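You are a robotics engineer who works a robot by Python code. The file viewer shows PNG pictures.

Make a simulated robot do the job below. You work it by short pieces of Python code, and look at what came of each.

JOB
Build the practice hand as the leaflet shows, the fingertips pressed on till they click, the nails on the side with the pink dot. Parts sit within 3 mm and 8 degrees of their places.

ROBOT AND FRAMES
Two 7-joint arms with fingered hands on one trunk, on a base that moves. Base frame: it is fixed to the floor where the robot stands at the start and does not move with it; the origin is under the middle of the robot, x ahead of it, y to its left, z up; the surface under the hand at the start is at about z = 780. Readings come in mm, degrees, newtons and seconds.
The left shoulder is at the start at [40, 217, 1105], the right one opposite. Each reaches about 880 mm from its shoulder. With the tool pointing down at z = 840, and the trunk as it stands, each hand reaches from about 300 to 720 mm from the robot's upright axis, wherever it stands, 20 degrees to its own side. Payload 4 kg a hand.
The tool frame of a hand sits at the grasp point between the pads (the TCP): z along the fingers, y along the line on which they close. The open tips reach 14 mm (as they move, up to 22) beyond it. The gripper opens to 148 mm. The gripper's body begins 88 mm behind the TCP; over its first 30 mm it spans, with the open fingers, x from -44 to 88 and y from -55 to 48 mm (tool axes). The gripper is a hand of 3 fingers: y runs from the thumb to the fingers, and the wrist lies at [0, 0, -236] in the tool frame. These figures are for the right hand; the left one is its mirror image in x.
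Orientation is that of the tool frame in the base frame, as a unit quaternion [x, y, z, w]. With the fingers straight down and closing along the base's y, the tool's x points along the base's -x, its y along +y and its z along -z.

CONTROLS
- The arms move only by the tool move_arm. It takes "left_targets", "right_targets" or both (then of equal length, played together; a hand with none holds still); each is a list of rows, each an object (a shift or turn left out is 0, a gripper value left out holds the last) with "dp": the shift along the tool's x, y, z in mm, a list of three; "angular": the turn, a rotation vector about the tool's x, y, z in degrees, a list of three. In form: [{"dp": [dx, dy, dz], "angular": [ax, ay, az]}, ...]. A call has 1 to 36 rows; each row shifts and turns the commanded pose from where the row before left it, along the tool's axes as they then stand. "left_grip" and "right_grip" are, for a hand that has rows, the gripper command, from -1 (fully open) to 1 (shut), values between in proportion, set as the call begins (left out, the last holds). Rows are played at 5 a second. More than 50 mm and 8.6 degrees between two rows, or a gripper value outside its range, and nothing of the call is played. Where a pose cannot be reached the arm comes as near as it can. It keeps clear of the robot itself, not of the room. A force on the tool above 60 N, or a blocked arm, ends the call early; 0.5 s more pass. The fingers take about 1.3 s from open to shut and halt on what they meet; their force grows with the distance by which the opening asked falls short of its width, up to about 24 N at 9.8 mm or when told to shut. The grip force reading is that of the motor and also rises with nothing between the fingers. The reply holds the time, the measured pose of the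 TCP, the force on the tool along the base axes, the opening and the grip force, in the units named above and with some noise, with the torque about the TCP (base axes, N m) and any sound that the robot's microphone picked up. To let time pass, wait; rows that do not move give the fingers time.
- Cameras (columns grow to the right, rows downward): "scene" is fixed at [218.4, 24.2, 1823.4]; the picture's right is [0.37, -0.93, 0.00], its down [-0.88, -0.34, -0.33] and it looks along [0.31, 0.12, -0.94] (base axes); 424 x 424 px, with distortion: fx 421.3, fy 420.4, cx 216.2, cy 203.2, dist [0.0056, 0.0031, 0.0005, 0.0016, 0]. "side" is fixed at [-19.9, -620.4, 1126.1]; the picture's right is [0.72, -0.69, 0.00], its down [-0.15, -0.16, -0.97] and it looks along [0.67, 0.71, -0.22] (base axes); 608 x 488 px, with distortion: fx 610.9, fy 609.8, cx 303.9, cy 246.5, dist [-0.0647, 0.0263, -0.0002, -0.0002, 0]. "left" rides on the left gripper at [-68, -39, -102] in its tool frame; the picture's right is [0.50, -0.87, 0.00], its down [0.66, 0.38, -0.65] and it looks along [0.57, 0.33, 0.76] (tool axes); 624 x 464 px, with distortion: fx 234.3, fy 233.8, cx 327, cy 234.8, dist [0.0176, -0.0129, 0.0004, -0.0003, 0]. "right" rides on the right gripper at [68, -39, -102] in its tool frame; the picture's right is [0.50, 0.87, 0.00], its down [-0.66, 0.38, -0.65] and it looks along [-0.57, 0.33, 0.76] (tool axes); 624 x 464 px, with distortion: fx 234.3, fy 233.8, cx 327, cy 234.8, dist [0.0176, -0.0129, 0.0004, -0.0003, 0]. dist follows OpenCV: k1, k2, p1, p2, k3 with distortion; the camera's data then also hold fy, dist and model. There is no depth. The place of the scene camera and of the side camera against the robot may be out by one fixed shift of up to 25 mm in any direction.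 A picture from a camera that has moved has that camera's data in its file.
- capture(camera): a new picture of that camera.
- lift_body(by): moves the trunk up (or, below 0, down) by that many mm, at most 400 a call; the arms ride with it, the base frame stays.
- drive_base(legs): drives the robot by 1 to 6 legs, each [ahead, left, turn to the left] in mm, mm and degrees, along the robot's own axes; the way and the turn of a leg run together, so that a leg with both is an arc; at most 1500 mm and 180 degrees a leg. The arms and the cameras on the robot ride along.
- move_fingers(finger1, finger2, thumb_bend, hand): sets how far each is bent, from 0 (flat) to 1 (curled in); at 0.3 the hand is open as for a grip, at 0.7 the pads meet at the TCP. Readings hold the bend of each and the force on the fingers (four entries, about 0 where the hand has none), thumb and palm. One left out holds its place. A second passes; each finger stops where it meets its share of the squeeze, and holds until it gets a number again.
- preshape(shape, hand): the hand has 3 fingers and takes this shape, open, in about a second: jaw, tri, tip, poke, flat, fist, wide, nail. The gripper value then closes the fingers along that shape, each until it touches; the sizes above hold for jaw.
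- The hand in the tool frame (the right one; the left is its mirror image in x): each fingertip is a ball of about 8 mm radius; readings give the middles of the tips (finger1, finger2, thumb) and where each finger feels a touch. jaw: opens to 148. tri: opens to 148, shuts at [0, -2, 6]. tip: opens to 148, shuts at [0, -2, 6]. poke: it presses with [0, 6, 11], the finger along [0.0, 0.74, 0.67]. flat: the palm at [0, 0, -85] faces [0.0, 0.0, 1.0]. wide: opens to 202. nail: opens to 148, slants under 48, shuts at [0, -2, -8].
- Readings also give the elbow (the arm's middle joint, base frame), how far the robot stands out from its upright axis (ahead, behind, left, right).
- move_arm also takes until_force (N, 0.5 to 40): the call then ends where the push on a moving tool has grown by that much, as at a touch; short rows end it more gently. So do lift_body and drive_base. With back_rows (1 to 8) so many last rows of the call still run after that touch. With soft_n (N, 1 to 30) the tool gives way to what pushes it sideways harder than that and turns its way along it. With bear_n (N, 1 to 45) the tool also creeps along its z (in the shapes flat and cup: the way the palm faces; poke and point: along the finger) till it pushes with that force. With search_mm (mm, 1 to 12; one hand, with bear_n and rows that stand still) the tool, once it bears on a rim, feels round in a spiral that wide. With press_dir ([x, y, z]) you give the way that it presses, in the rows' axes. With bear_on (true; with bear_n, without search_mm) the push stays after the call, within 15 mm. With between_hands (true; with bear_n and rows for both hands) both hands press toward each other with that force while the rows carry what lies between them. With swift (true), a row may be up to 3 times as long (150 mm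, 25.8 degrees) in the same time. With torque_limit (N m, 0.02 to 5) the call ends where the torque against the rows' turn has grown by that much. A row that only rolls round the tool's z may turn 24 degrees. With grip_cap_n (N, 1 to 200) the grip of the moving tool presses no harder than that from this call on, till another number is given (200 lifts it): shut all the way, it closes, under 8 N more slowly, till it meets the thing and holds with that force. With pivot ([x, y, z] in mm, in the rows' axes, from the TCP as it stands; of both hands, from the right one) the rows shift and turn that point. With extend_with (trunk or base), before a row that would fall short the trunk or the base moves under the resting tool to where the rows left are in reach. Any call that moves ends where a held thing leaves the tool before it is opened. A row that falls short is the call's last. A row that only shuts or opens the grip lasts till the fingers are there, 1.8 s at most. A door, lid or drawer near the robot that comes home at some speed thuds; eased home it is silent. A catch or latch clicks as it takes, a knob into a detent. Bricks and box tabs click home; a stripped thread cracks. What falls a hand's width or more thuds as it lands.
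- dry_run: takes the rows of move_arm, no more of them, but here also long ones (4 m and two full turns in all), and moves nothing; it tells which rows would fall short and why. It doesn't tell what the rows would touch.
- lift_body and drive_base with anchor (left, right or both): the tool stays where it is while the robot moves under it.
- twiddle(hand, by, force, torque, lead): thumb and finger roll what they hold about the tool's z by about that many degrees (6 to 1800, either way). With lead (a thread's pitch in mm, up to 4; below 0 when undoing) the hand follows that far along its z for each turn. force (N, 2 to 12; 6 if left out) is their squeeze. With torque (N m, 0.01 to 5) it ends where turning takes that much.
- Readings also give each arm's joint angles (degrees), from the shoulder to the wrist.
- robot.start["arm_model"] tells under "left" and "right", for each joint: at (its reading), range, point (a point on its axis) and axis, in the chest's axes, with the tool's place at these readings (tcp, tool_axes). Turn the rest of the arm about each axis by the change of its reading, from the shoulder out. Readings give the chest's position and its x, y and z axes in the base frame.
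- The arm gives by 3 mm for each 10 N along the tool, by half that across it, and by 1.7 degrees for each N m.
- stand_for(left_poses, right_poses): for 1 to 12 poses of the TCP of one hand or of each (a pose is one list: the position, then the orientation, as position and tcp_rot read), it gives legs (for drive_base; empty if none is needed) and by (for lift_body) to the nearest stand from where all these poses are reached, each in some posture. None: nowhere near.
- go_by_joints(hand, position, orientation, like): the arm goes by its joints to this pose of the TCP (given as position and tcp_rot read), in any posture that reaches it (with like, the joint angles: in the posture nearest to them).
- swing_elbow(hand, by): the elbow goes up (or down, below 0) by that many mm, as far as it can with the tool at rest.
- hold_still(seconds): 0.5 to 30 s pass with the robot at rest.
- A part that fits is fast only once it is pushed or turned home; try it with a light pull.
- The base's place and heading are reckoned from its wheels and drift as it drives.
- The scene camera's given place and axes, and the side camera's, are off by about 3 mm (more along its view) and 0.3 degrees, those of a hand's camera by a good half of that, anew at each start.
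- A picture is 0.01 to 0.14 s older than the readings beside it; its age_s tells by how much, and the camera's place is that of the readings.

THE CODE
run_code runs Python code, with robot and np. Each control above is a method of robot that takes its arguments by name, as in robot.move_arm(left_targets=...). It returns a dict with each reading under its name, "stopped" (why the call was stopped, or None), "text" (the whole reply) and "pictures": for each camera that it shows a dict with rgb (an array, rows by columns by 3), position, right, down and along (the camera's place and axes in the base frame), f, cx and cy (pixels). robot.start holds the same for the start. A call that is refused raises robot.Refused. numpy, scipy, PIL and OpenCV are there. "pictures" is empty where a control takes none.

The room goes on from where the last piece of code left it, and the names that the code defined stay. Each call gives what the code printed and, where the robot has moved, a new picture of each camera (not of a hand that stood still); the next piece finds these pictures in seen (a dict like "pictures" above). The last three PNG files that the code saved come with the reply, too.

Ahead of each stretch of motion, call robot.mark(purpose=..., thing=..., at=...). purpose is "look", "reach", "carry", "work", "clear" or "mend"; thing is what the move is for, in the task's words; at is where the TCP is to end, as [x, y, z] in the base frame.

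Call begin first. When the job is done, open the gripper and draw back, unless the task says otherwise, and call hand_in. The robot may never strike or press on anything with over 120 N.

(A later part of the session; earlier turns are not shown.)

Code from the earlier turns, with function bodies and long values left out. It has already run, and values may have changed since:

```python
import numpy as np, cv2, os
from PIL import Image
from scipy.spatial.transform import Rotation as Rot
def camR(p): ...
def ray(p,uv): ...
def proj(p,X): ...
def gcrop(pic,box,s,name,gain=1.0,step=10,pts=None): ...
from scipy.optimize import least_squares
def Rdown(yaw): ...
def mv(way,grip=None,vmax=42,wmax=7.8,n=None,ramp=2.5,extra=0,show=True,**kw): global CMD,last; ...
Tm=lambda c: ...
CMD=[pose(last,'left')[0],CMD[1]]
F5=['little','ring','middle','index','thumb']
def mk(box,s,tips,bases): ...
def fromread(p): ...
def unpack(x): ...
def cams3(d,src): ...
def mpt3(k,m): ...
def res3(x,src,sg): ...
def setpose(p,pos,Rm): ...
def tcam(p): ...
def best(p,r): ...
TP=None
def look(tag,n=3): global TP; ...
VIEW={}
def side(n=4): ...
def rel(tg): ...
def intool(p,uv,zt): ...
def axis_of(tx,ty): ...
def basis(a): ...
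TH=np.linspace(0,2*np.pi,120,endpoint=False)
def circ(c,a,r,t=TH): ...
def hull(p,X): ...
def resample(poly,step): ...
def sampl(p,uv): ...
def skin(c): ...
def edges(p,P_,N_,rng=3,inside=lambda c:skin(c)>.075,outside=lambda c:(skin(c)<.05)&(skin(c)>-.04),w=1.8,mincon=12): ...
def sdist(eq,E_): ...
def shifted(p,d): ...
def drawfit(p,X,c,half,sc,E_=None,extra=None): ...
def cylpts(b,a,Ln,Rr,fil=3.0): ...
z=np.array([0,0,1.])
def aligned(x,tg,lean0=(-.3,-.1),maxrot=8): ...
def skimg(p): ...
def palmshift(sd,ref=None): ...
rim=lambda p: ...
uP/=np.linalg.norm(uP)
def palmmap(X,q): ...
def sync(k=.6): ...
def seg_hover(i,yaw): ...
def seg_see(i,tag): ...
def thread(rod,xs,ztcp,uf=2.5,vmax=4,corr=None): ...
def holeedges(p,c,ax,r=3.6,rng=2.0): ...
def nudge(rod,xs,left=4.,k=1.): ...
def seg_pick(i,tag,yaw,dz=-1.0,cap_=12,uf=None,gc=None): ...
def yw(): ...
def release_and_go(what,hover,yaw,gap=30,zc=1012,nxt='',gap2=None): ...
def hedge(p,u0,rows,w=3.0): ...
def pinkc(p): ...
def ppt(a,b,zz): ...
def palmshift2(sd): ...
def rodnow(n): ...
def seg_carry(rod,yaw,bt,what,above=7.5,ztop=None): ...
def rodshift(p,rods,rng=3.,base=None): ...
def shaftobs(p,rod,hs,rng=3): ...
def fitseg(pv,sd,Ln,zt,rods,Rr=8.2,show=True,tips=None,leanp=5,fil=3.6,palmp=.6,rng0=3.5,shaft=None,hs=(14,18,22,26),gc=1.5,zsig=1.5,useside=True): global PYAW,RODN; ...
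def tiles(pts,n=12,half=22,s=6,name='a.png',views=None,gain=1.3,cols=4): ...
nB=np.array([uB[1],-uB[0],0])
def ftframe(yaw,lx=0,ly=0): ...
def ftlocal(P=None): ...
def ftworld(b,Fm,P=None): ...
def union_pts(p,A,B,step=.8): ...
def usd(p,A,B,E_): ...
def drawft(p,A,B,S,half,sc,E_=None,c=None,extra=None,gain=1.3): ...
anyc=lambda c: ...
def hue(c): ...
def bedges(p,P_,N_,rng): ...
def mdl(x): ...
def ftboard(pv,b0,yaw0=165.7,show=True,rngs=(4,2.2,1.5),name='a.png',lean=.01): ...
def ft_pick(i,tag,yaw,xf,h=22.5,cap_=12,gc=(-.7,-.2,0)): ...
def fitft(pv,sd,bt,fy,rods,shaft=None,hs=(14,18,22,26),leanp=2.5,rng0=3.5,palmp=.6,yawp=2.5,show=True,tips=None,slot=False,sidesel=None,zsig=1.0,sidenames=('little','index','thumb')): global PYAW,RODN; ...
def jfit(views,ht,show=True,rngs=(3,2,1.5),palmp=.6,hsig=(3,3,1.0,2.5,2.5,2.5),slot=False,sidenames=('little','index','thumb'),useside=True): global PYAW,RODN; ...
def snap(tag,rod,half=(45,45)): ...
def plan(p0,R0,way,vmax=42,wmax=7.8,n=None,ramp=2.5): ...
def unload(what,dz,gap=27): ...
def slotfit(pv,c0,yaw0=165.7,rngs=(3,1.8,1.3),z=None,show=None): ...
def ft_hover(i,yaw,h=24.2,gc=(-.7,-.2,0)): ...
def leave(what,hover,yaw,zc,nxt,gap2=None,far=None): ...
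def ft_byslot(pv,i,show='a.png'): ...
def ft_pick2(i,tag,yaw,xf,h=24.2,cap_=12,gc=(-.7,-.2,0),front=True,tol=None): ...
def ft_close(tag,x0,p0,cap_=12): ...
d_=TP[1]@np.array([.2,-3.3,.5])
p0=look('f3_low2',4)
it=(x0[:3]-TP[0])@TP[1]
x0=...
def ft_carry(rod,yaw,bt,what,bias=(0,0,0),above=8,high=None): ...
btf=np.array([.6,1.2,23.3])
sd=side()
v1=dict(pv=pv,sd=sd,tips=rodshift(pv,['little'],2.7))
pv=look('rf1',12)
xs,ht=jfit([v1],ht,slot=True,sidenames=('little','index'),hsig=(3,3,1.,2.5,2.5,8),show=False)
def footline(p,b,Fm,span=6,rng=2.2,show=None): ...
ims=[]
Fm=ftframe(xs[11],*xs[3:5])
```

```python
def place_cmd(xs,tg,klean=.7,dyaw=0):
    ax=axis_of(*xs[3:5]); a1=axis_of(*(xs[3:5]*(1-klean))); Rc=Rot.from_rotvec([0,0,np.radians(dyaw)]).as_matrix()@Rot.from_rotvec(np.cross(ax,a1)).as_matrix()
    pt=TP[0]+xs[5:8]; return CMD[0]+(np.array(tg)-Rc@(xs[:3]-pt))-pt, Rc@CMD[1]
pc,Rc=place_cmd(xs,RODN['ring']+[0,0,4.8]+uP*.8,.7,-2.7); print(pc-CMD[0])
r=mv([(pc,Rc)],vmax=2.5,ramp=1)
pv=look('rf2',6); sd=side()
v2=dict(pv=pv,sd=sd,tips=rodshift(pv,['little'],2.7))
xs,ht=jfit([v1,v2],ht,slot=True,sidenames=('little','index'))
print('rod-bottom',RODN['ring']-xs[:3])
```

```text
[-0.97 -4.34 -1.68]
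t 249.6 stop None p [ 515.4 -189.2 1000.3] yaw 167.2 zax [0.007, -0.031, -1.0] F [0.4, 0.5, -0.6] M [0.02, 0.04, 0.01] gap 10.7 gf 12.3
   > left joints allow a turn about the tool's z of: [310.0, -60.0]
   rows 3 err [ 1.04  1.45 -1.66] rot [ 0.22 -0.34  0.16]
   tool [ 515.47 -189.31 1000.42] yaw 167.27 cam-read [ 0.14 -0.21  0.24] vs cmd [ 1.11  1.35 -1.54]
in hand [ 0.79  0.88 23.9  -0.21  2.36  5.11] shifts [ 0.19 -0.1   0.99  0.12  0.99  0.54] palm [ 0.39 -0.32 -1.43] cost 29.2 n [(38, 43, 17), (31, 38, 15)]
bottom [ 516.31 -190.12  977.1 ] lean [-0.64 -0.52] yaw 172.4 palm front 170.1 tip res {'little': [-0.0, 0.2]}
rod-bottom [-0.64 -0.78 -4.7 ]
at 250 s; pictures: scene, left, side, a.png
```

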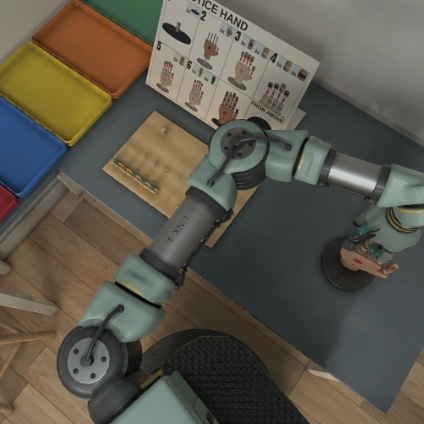

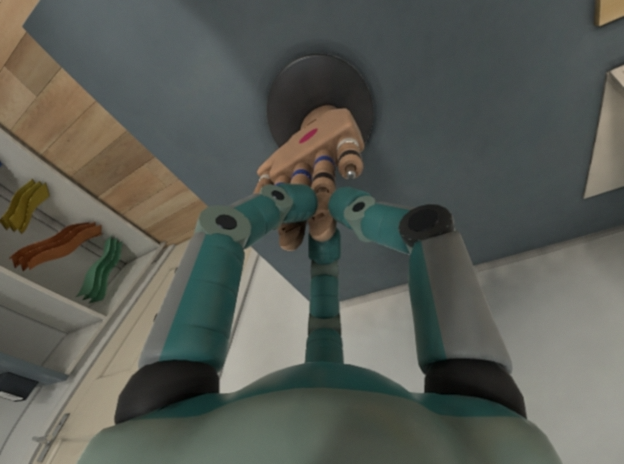

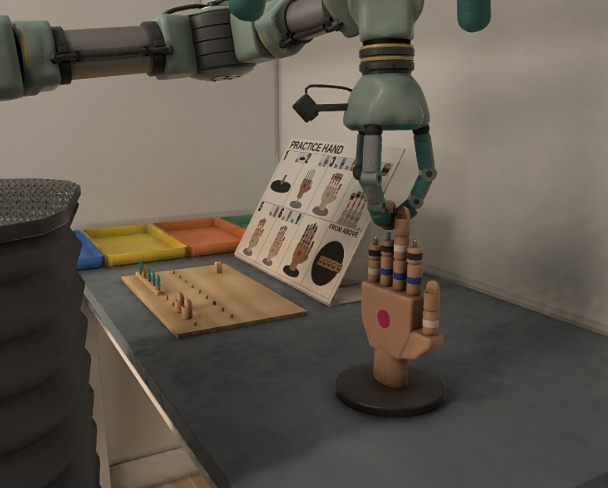

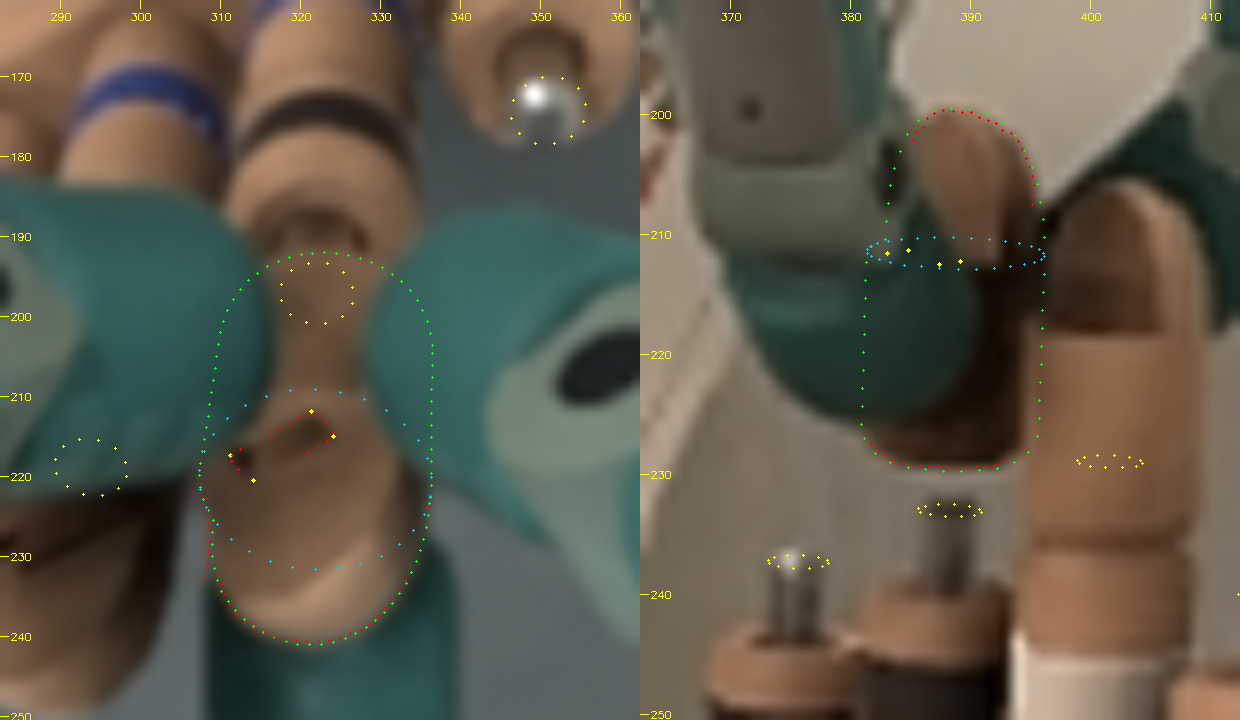

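```python
s_=CMD[0]+[-.45,-.55,0]
r=mv([(s_+[0,0,-2],CMD[1]),(s_+[0,0,-11],CMD[1])],vmax=2,ramp=2,until_force=3.5)
pv,sd=snap('rf3','ring')
```

```text
t 251.8 stop stopped in row 8 (left hand): the force on the tool changed by as much as was asked; the commanded pose now lies on the row's line, as far along as the tool got p [ 516.5 -186.5  993.8] yaw 167.2 zax [0.007, -0.031, -1.0] F [-0.5, -1.6, 0.9] M [-0.06, 0.02, 0.06] gap 11.9 gf 12.3
   > left joints allow a turn about the tool's z of: [310.0, -60.0]
   > stopped in row 8 (left hand): the force on the tool changed by as much as was asked; the commanded pose now lies on the row's line, as far along as the tool got
   rows 8 err [2.59 4.7  2.84] rot [ 0.22 -0.34  0.16]
   tool [ 515.17 -188.18  994.08] yaw 167.28 cam-read [-2.65 -3.35  0.57] vs cmd [-1.33 -1.68  0.28]
palm [-0.25 -1.4   0.19  2.4 ]
at 252 s; pictures: scene, left, side, a.png
```

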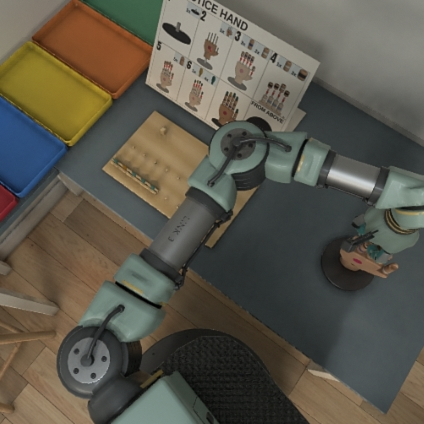

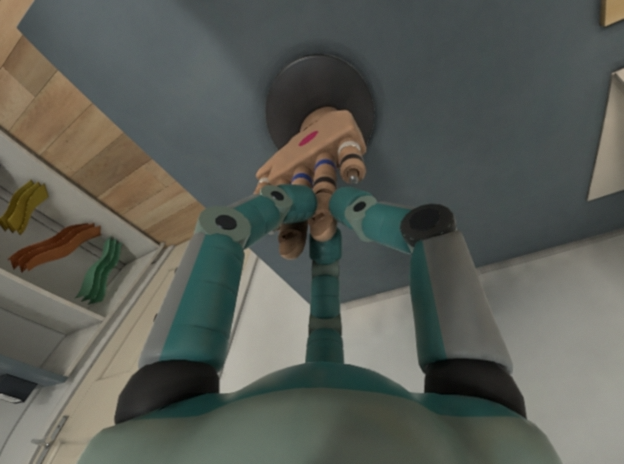

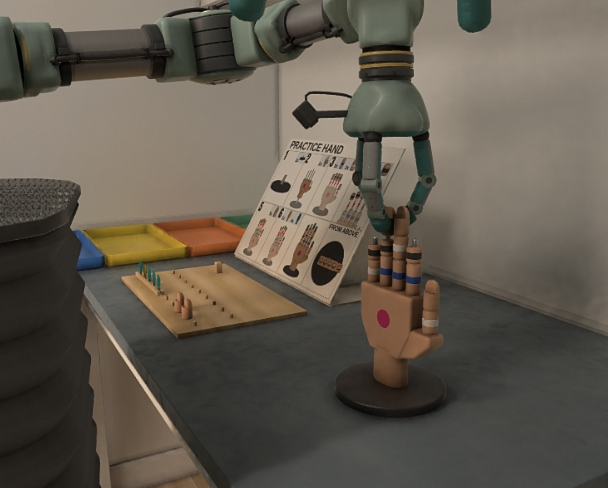

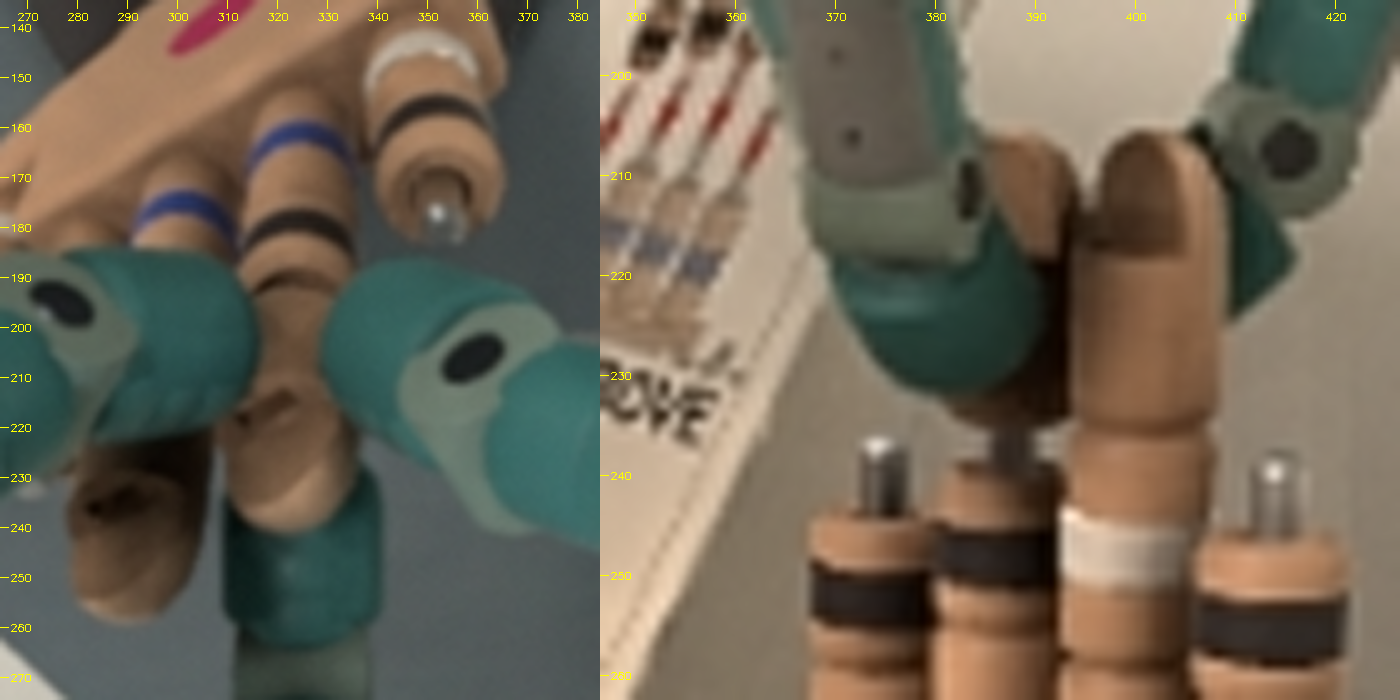

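```python
robot.mark(purpose='work',thing='press the ring fingertip until it clicks',at=[515.,-189.,986.])
r=mv([(CMD[0]+[0,-.8,-13],CMD[1])],vmax=1.5,ramp=1,until_force=17,extra=1)
print(r.get('heard'), r['left_finger forces'], r['left_touch'])
pv,sd=snap('rf4','ring')
```

```text
t 254.1 stop None p [ 516.3 -190.4  986.8] yaw 167.2 zax [0.01, -0.035, -0.999] F [-0.2, 0.6, 11.2] M [0.0, -0.03, 0.03] gap 11.4 gf 12.3
   > left joints allow a turn about the tool's z of: [310.0, -60.0]
   > heard: snap
   rows 11 err [-0.2 -3.1  6. ] rot [-0.03 -0.54  0.17]
snap [13.4, 15.7, 0.0, 0.1, 11.6, 0.0] [[-6.7, 5.5, 6.3], [8.9, 4.8, 4.7], [1.0, -7.2, 5.0]]
   tool [ 516.01 -190.31  986.62] yaw 167.29 cam-read [-0.57  0.19 -0.36] vs cmd [-0.49 -3.01  5.82]
palm [ 0.04 -1.58  0.26  2.74]
at 254 s; pictures: scene, left, side, a.png
```

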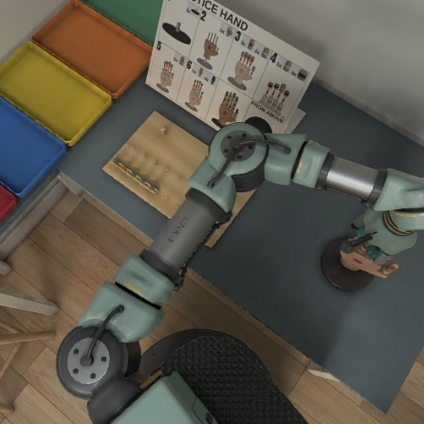

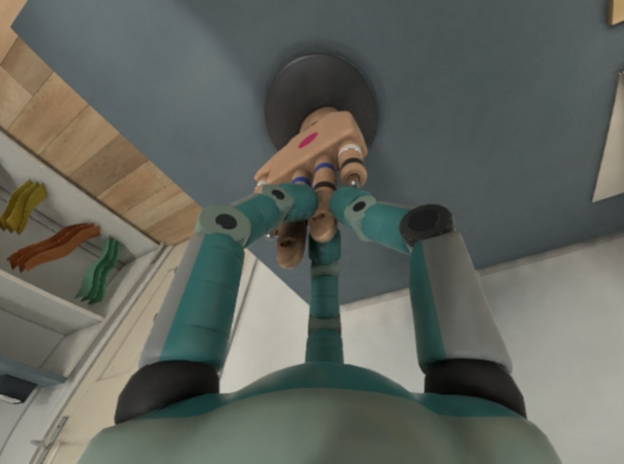

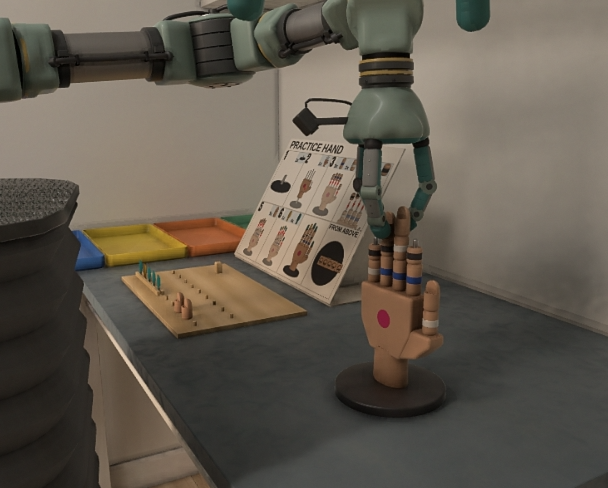

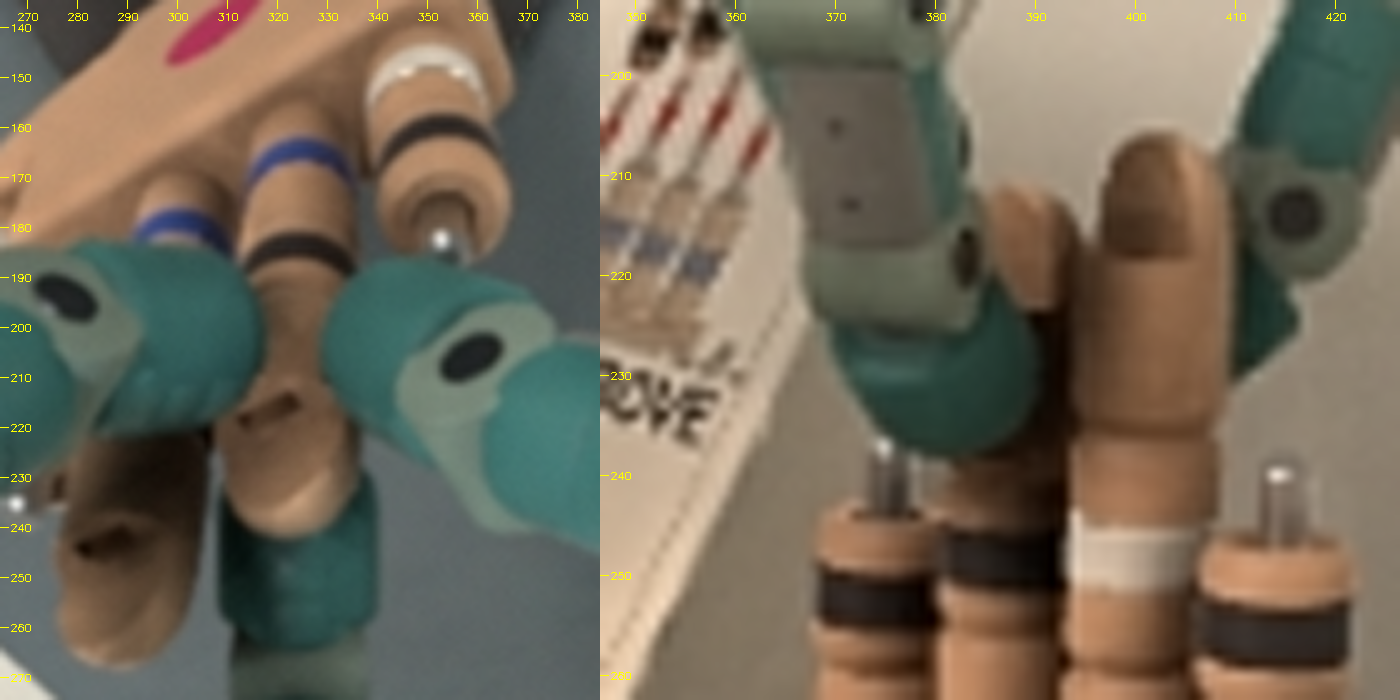

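```python
unload('fingertip on the ring finger',7.0,gap=26)
pv,sd=snap('rf5','ring')
r=leave('',ft_hover(2,165.5,gc=(-.3,.8,0)),165.5,1028,'fingertip for the little finger')
pv=look('f2_hover',6); xf=ft_byslot(pv,2,show='b.png')
```

```text
t 255.1 stop None p [ 516.5 -189.6  987. ] yaw 167.1 zax [0.006, -0.033, -0.999] F [0.5, -0.5, 1.7] M [-0.02, 0.0, -0.01] gap 11.1 gf 12.3
   > left joints allow a turn about the tool's z of: [310.0, -60.0]
   rows 4 err [ 0.  -2.3 -0.8] rot [ 0.11 -0.33  0.05]
t 256.2 stop None p [ 515.3 -188.7  986.5] yaw 167.2 zax [0.008, -0.033, -0.999] F [0.5, -0.2, -0.2] M [-0.01, -0.01, 0.01] gap 26.6 gf 0.0
   > left joints allow a turn about the tool's z of: [310.0, -60.0]
   tips [[-17.5, 11.9, 5.7], [19.1, 11.3, 5.2], [0.2, -21.5, 5.5]] ff [0.1, 0.0, 0.0, 0.0, 0.0, 0.1]
   tool [ 514.33 -189.04  987.58] yaw 167.29 cam-read [-1.94 -0.69  2.15] vs cmd [-2.17 -1.74 -0.22]
palm [ 0.33 -1.15  0.23  2.8 ]
t 260.3 stop None p [483.4 207.4 844.5] yaw 165.9 zax [0.006, 0.001, -1.0] F [0.1, -0.4, -0.2] M [0.02, 0.01, 0.0] gap 26.8 gf 0.1
   > left joints allow a turn about the tool's z of: [290.0, -50.0]
   rows 14 err [ 1.36 -0.11  2.1 ] rot [ 0.07 -0.36  0.36]
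   tool [483.94 207.17 845.14] yaw 165.85 cam-read [ 1.07 -0.45  1.29] vs cmd [ 1.89 -0.34  2.74]
piece 2 [482.01 206.11 787.2 ] d [ 0.46 -0.7   0.  ] slot [164.85   7.53   3.94] 82
at 260 s; pictures: scene, left, side, a.png, b.png
```

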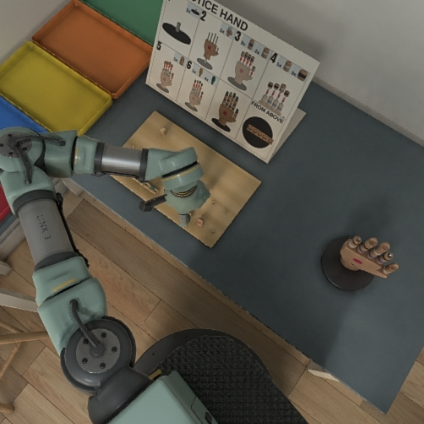

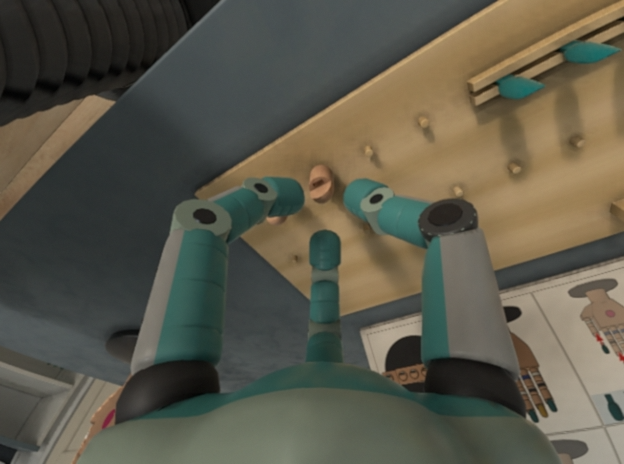

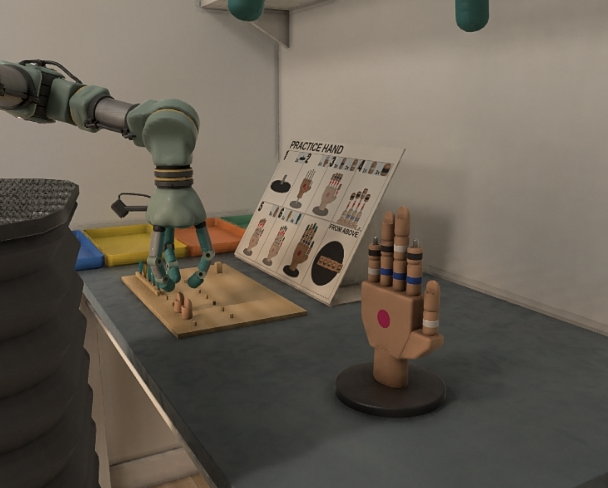

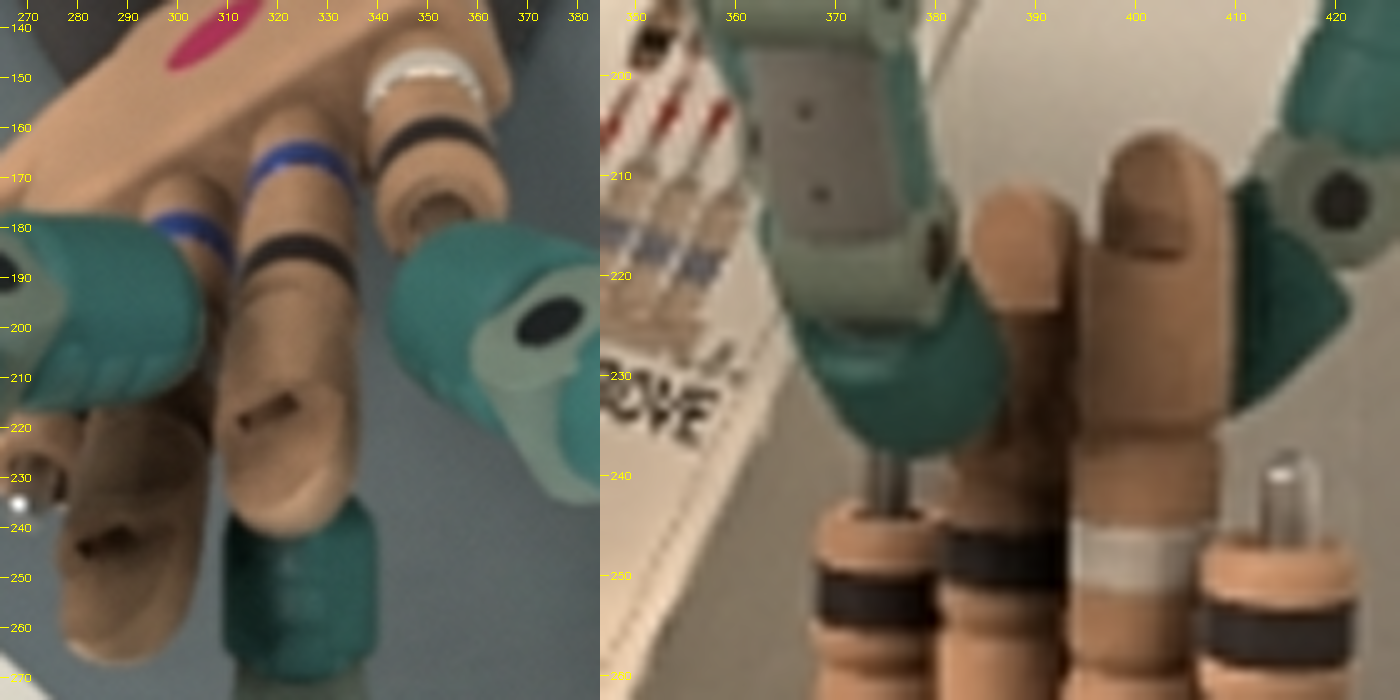

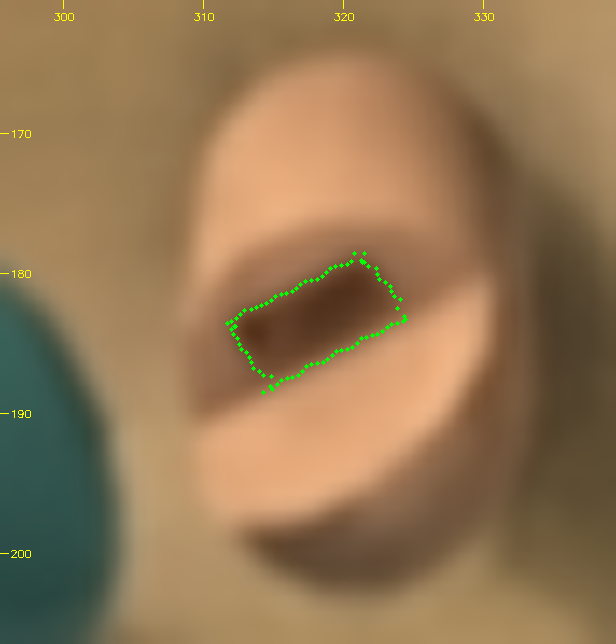

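```python
x0,ok=ft_pick2(2,'f2',165.5,xf,h=24.2,gc=(-.4,.9,0),tol=-.8); print(ok)
```

```text
t 262.5 stop None p [482.  206.6 808. ] yaw 165.6 zax [0.006, 0.001, -1.0] F [0.0, 0.3, -0.6] M [0.01, -0.02, -0.01] gap 26.8 gf 0.0
   > left joints allow a turn about the tool's z of: [300.0, -50.0]
   rows 9 err [ 1.41 -0.83 -0.66] rot [ 0.07 -0.36  0.14]
   tool [481.37 205.89 808.42] yaw 165.71 cam-read [-1.25 -1.41  0.84] vs cmd [ 0.78 -1.54 -0.23]
piece 2 [481.12 207.83 787.2 ] d [-0.44  1.02  0.  ] slot [164.46   6.62   3.89] 72
in tool [-0.83 -1.77 21.22]
False
at 262 s; pictures: scene, left, side, a.png
```

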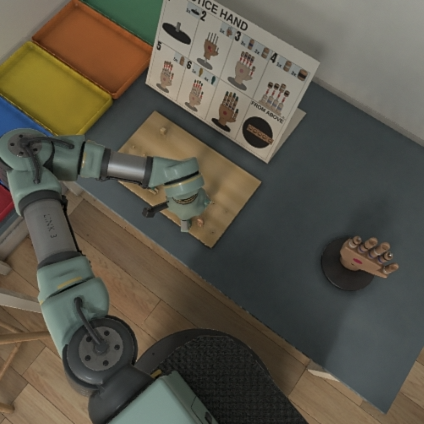

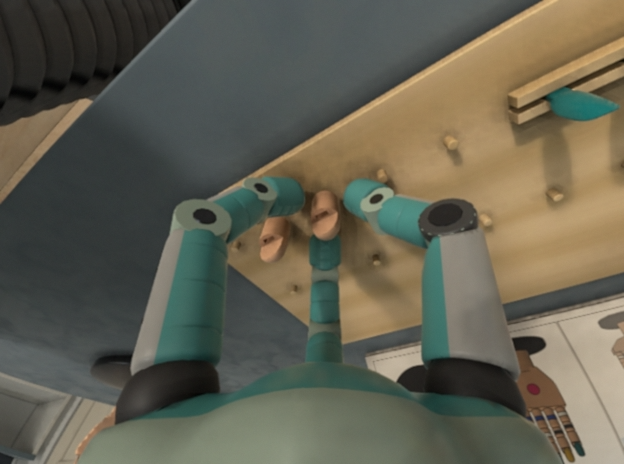

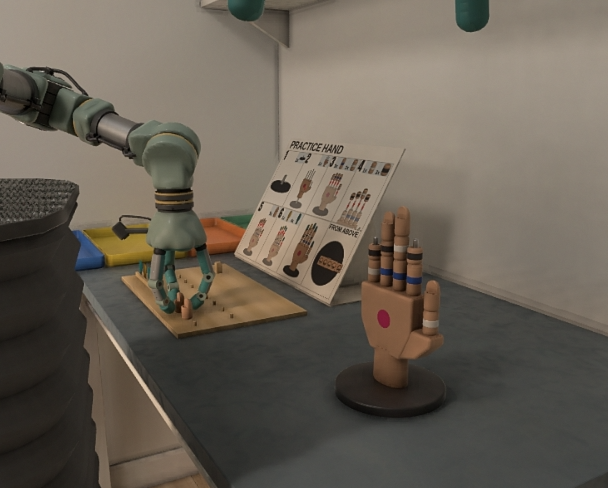

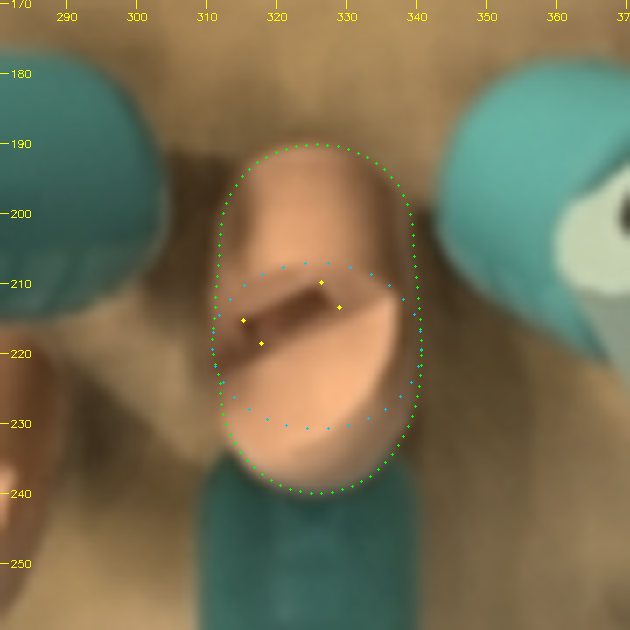

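```python
d_=TP[1]@np.array([-.4,-2.3,-2.0])
r=mv([(CMD[0]+d_,CMD[1])],vmax=3,ramp=1)
p0=look('f2_low2',4); x0=ft_byslot(p0,2,show=None); it=(x0[:3]-TP[0])@TP[1]; print('in tool',it)
if it[1]>-.8 and abs(it[0])<2.2: x0=ft_close('f2',x0,p0)
```

```text
t 263.4 stop None p [482.4 208.1 810.5] yaw 165.9 zax [0.006, 0.001, -1.0] F [0.5, 0.5, -0.6] M [-0.01, -0.01, 0.02] gap 26.8 gf 0.1
   > left joints allow a turn about the tool's z of: [300.0, -50.0]
   rows 3 err [ 1.64 -1.66 -0.16] rot [ 0.07 -0.36  0.36]
   tool [482.29 207.89 811.13] yaw 165.89 cam-read [-0.22 -0.41  1.27] vs cmd [ 1.53 -1.86  0.48]
piece 2 [481.92 207.12 787.2 ] d [0.37 0.31 0.  ] slot [166.94   6.71   4.04] 73
in tool [-0.29  0.86 23.93]
t 264.9 stop None p [482.2 208.2 810.6] yaw 165.9 zax [0.006, 0.001, -1.0] F [-0.4, -0.6, 0.3] M [0.0, -0.04, -0.01] gap 13.0 gf 8.5
   > left joints allow a turn about the tool's z of: [300.0, -50.0]
   tips [[-13.2, 7.6, 5.7], [12.8, 5.7, 5.3], [-0.4, -13.2, 5.2]] ff [7.1, 8.3, 0.0, 0.0, 6.8, 0.0]
   tool [482.14 208.03 811.24] yaw 165.89 cam-read [-0.12 -0.34  1.29] vs cmd [ 1.38 -1.73  0.58]
at 265 s; pictures: scene, left, side, a.png
```

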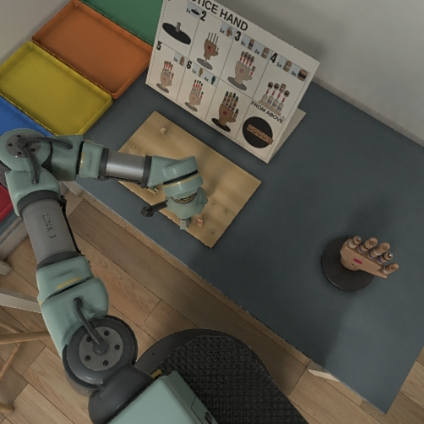

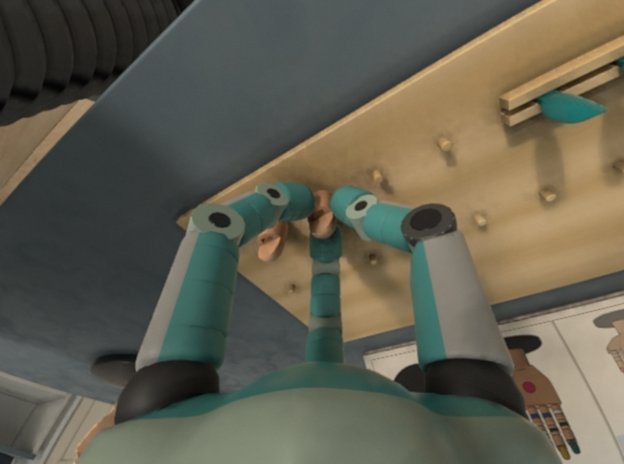

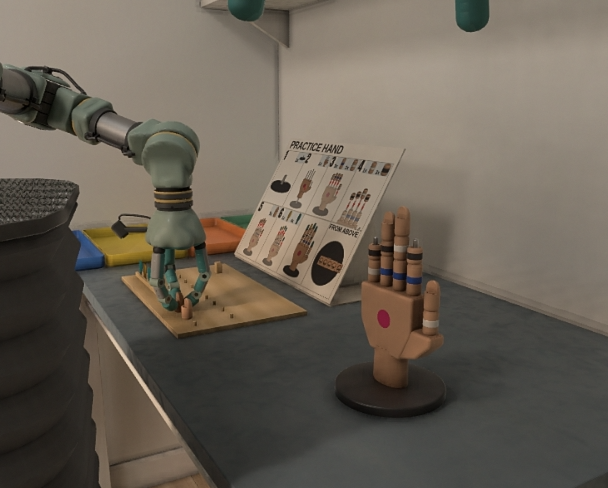

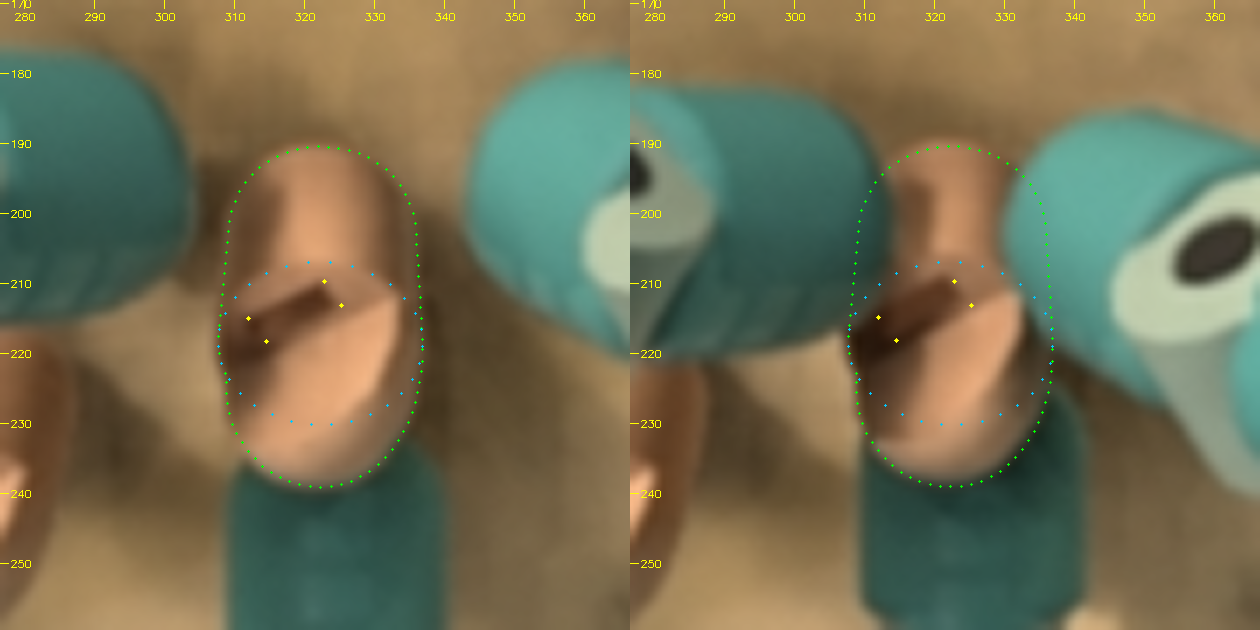

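```python
btf=np.array([-.9,1.,23.3])
r=ft_carry('little',170.0,btf,'fingertip on the little finger',bias=uP*1.0,above=12)
pv=look('lf1',8); sd=side()
gcrop(pv,(250,140,370,290),6,'b.png',1.5,pts=np.vstack([proj(pv,circ(rodnow(n),z,3.0,TH[::10])) for n in F5]))
v1=dict(pv=pv,sd=sd,tips=rodshift(pv,['little'],2.7)); print(v1['tips'])
xs,ht=jfit([v1],[-.9,1.,23.3,0,0,0],slot=True,rngs=(3.5,2,1.5),sidenames=('little','index'))
print('rod-bottom',RODN['little']-xs[:3])
```

```text
t 269.3 stop None p [ 521.3 -166.5 1000. ] yaw 169.8 zax [0.002, 0.002, -1.0] F [-0.4, 0.5, -0.9] M [-0.03, 0.02, -0.03] gap 12.9 gf 8.5
   > left joints allow a turn about the tool's z of: [310.0, -60.0]
   rows 15 err [0.85 0.6  1.29] rot [ 0.1  -0.12 -0.21]
   tool [ 521.28 -167.12 1000.34] yaw 169.81 cam-read [-0.04 -1.23  0.67] vs cmd [ 0.83 -0.02  1.62]
{'little': array([320.5, 186.5])}
in hand [-1.14  0.58 23.39 -0.64  0.7   5.7 ] shifts [-1.07  0.44  0.04] palm [ 0.27 -0.09 -0.73] cost 37.7 n [(72, 39, 43)]
bottom [ 519.04 -167.02  976.98] lean [ 0.37 -0.86] yaw 175.5 palm front 170.8 tip res {'little': [-0.1, 3.6]}
rod-bottom [  0.05  -1.93 -13.53]
at 269 s; pictures: scene, left, side, b.png, a.png
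```

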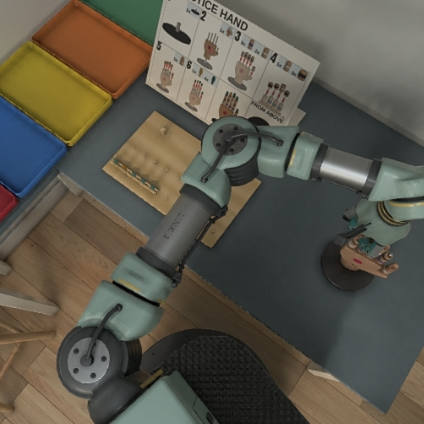

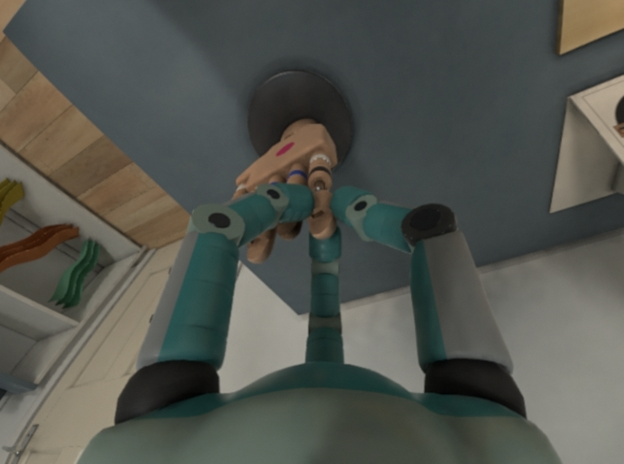

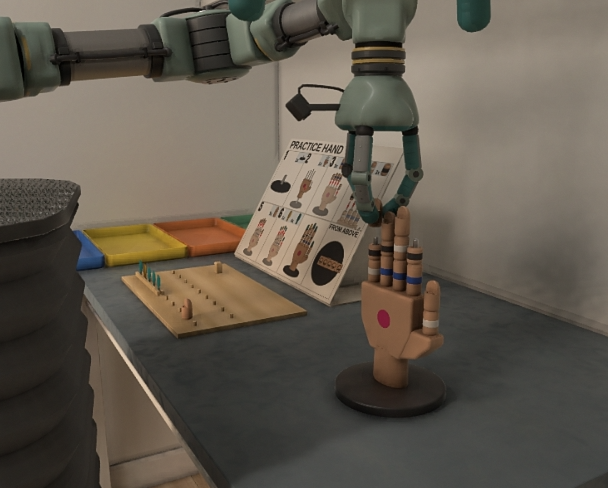

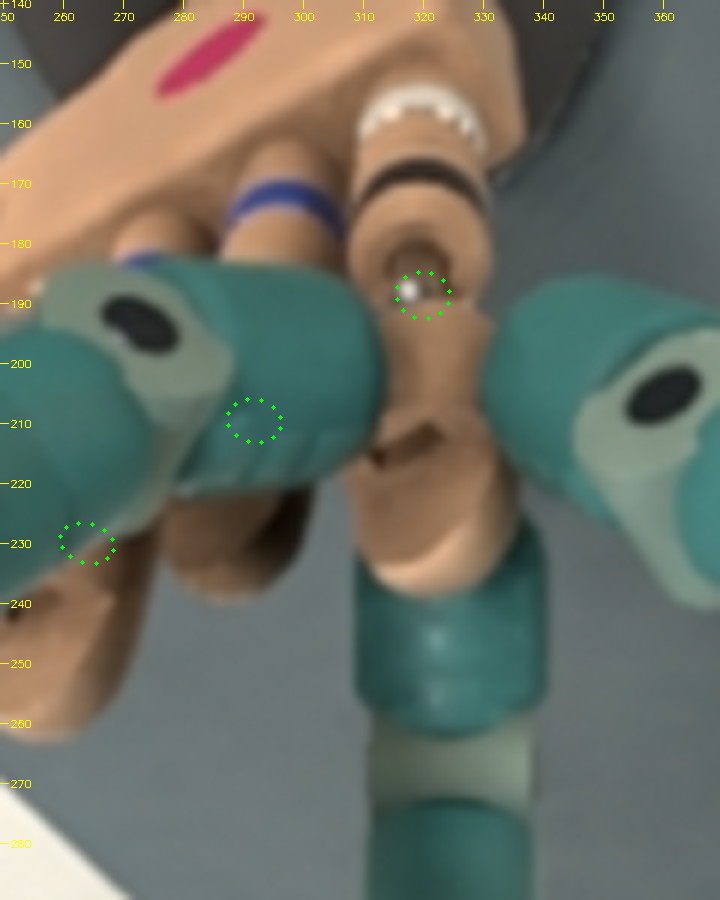

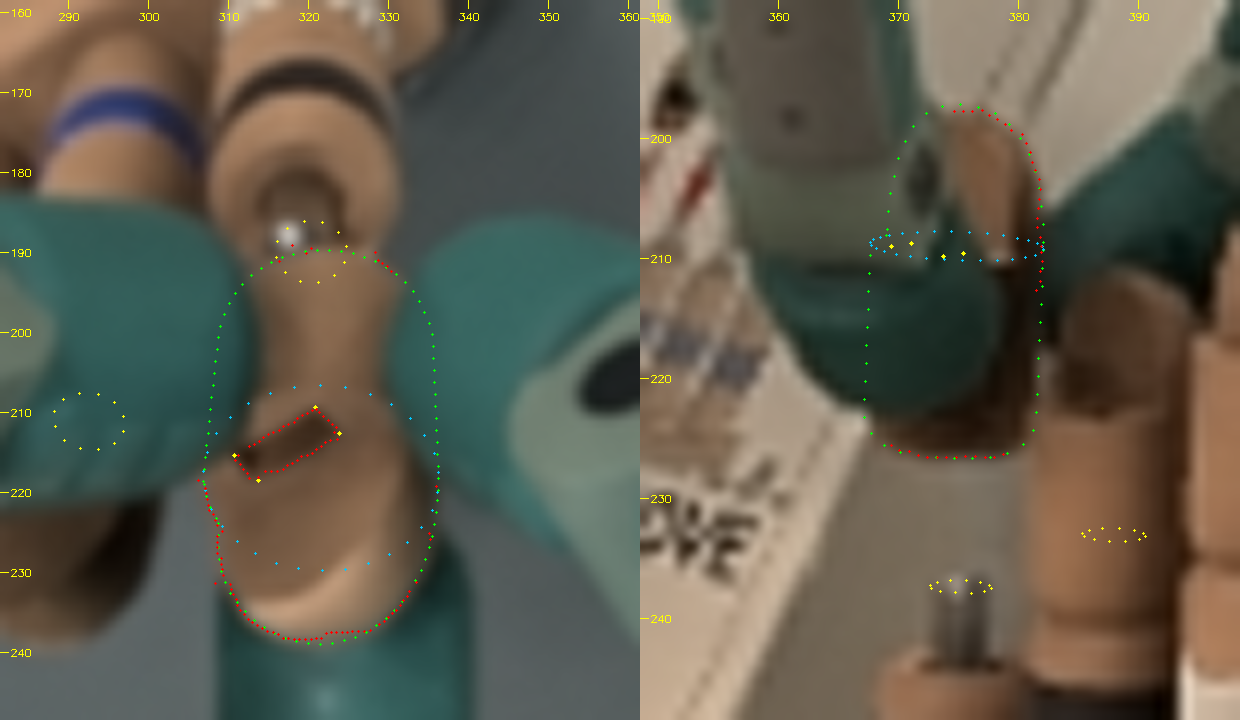

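```python
v1['tips']={'little':np.array([319.2,190.])}
xs,ht=jfit([v1],ht*[1,1,1,1,1,0],slot=True,sidenames=('little','index'),show=False)
print('rod-bottom',RODN['little']-xs[:3])
def slotline(p,uv0,ang0=-26,L=4.2,rng=1.6):
    """image direction of the slot's front edge"""
    t=np.array([np.cos(np.radians(ang0)),np.sin(np.radians(ang0))]); n=np.array([-t[1],t[0]]); P_=np.array(uv0)+np.outer(np.arange(-L,L+.01,.3),t)
    E=edges(p,P_,np.tile(n,(len(P_),1)),rng=rng,w=1.2,inside=anyc,outside=anyc,mincon=8)
    s=least_squares(lambda c:((E-uv0)@n-c[0]-c[1]*((E-uv0)@t))/.15,[0,0],loss='cauchy'); a=np.radians(ang0)+np.arctan(s.x[1]); c=uv0+n*s.x[0]
    zt=3.; q=[intool(p,c+k*np.array([np.cos(a),np.sin(a)]),zt) for k in(-4,4)]; d=q[1]-q[0]
    return round(np.degrees(a),1),round(np.degrees(np.arctan2(d[0],-d[1])),1),len(E)
for k,uv in(('f2_low2',(317.5,212.3)),('f2_grip',(317,211.7)),('lf1',(316.3,212.3)),('f3_low2',(317.5,212.3)),('rf1',(317,214.5)),('rf2',(317,214.5)),('rf5',(317,215.3))):
    print(k,slotline(VIEW[k],np.array(uv)))
ims=[gcrop(VIEW[k],(303,200,341,245),11,'tmp.jpg',1.7,step=5) for k in('f2_low2','f2_grip','lf1')]
Image.fromarray(np.hstack(ims)).save('a.png')
```

```text
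in hand [-1.26  0.58 23.45 -1.05  0.78  5.61] shifts [-0.54  0.99 -0.02] palm [ 0.25 -0.28 -0.94] cost 29.8 n [(74, 38, 43)]
bottom [ 519.45 -166.45  976.87] lean [ 0.76 -1.01] yaw 175.4 palm front 170.6 tip res {'little': [-0.0, 0.3]}
rod-bottom [ -0.27  -2.69 -13.37]
f2_low2 (np.float64(-24.9), np.float64(0.8), 29)
f2_grip (np.float64(-27.4), np.float64(-1.9), 29)
lf1 (np.float64(-29.6), np.float64(-4.3), 29)
f3_low2 (np.float64(-26.0), np.float64(-0.5), 29)
rf1 (np.float64(-29.2), np.float64(-4.1), 24)
rf2 (np.float64(-28.7), np.float64(-3.5), 20)
rf5 (np.float64(-26.8), np.float64(-1.5), 29)
at 269 s; pictures: a.png
```

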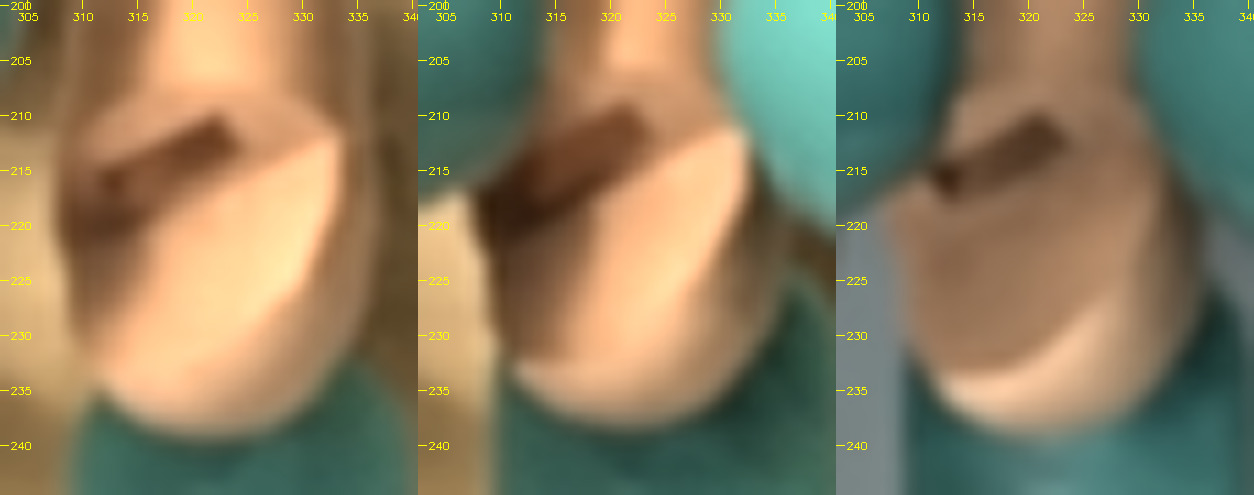

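```python
pc,Rc=place_cmd(xs,RODN['little']+[0,0,5.0]+uP*.3,.5,-2.6); print(pc-CMD[0])
r=mv([(pc,Rc)],vmax=3.5,ramp=1)
pv=look('lf2',6); sd=side()
def segtop(p,rod,ztop,rng=3):
    """centre of a stack's top from the rim of its hole and its outline (front halves)"""
    c=rodnow(rod); c=np.r_[c[:2],ztop]; x=np.zeros(2)
    for rg in(rng,1.5):
        P_,N_=resample(hull(p,circ(c+[*x,0],z,3.7))[0],.6); m=N_[:,1]<-.35; E=edges(p,P_[m],N_[m],rng=rg,w=1.2,inside=anyc,outside=anyc,mincon=10)
        s=least_squares(lambda x:np.r_[sdist(hull(p,circ(c+[*x,0],z,3.7))[1],E)/.4,x/3],x,loss='soft_l1'); x=s.x
    return x,len(E)
print(segtop(VIEW['lf1'],'little',955.5),segtop(pv,'little',955.5))
# shift of the stack between the two pictures, by matching its black band and top
def tmatch(pa,pb,X,half=(9,7),rng=4):
    ca,cb=proj(pa,X),proj(pb,X); sa=np.linalg.norm(proj(pa,X+camR(pa)[:,0])-ca); sb=np.linalg.norm(proj(pb,X+camR(pb)[:,0])-cb)
    g=np.stack(np.meshgrid(np.arange(-half[0],half[0]+.1,.7),np.arange(-half[1],half[1]+.1,.7)),-1).reshape(-1,2)
    Ta=sampl(pa,ca+g); Ta=Ta-Ta.mean(0); best_=(-2,None)
    for step,r_,c0 in((.5,rng,np.zeros(2)),(.1,.5,None)):
        c0=best_[1] if c0 is None else c0
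        for dx in np.arange(-r_,r_+.01,step):
            for dy in np.arange(-r_,r_+.01,step):
                Tb=sampl(pb,cb+c0+[dx,dy]+g*sb/sa); Tb=Tb-Tb.mean(0); s=(Ta*Tb).sum()/np.sqrt((Ta**2).sum()*(Tb**2).sum())
                if s>best_[0]: best_=(s,c0+[dx,dy])
    return best_
pl1=shifted(VIEW['lf1'],xs[5:8]); cam_dir=(pv['position']-RODN['little']); cam_dir[2]=0; cam_dir/=np.linalg.norm(cam_dir)
Xb=np.r_[RODN['little'][:2],948]+cam_dir*8.2; sc_,d_=tmatch(pl1,pv,Xb); print('match',sc_,d_)
v2=dict(pv=pv,sd=sd,tips={'little':proj(pv,RODN['little'])+d_})
xs,ht=jfit([v1,v2],ht,slot=True,sidenames=('little','index'))
print('rod-bottom',RODN['little']-xs[:3])
```

```text
[-0.35 -2.24 -8.37]
t 270.7 stop None p [ 520.  -168.8  989.6] yaw 167.3 zax [0.007, -0.007, -1.0] F [-0.5, 0.3, 0.0] M [0.0, 0.01, -0.03] gap 12.9 gf 8.3
   > left joints allow a turn about the tool's z of: [310.0, -60.0]
   rows 4 err [-0.09  0.54 -0.75] rot [ 0.13 -0.06 -0.14]
   tool [ 519.77 -169.56  990.41] yaw 167.36 cam-read [-0.46 -1.51  1.63] vs cmd [-0.32 -0.22  0.07]
(array([ 0.24, -1.04]), 21) (array([-2.04,  0.55]), 21)
match 0.99071527 [-0.2  1.2]
in hand [-1.27  0.46 23.23 -0.7   0.83  5.42] shifts [-0.33  0.89 -0.27 -0.33  0.61  0.18] palm [ 0.37 -0.37 -1.15] cost 28.1 n [(39, 39, 22), (26, 30, 20)]
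bottom [ 518.26 -169.29  967.37] lean [ 0.1 -0.5] yaw 172.8 palm front 170.4 tip res {'little': [-0.0, -0.1]}
rod-bottom [ 1.16  0.05 -3.84]
at 271 s; pictures: scene, left, side, a.png
```

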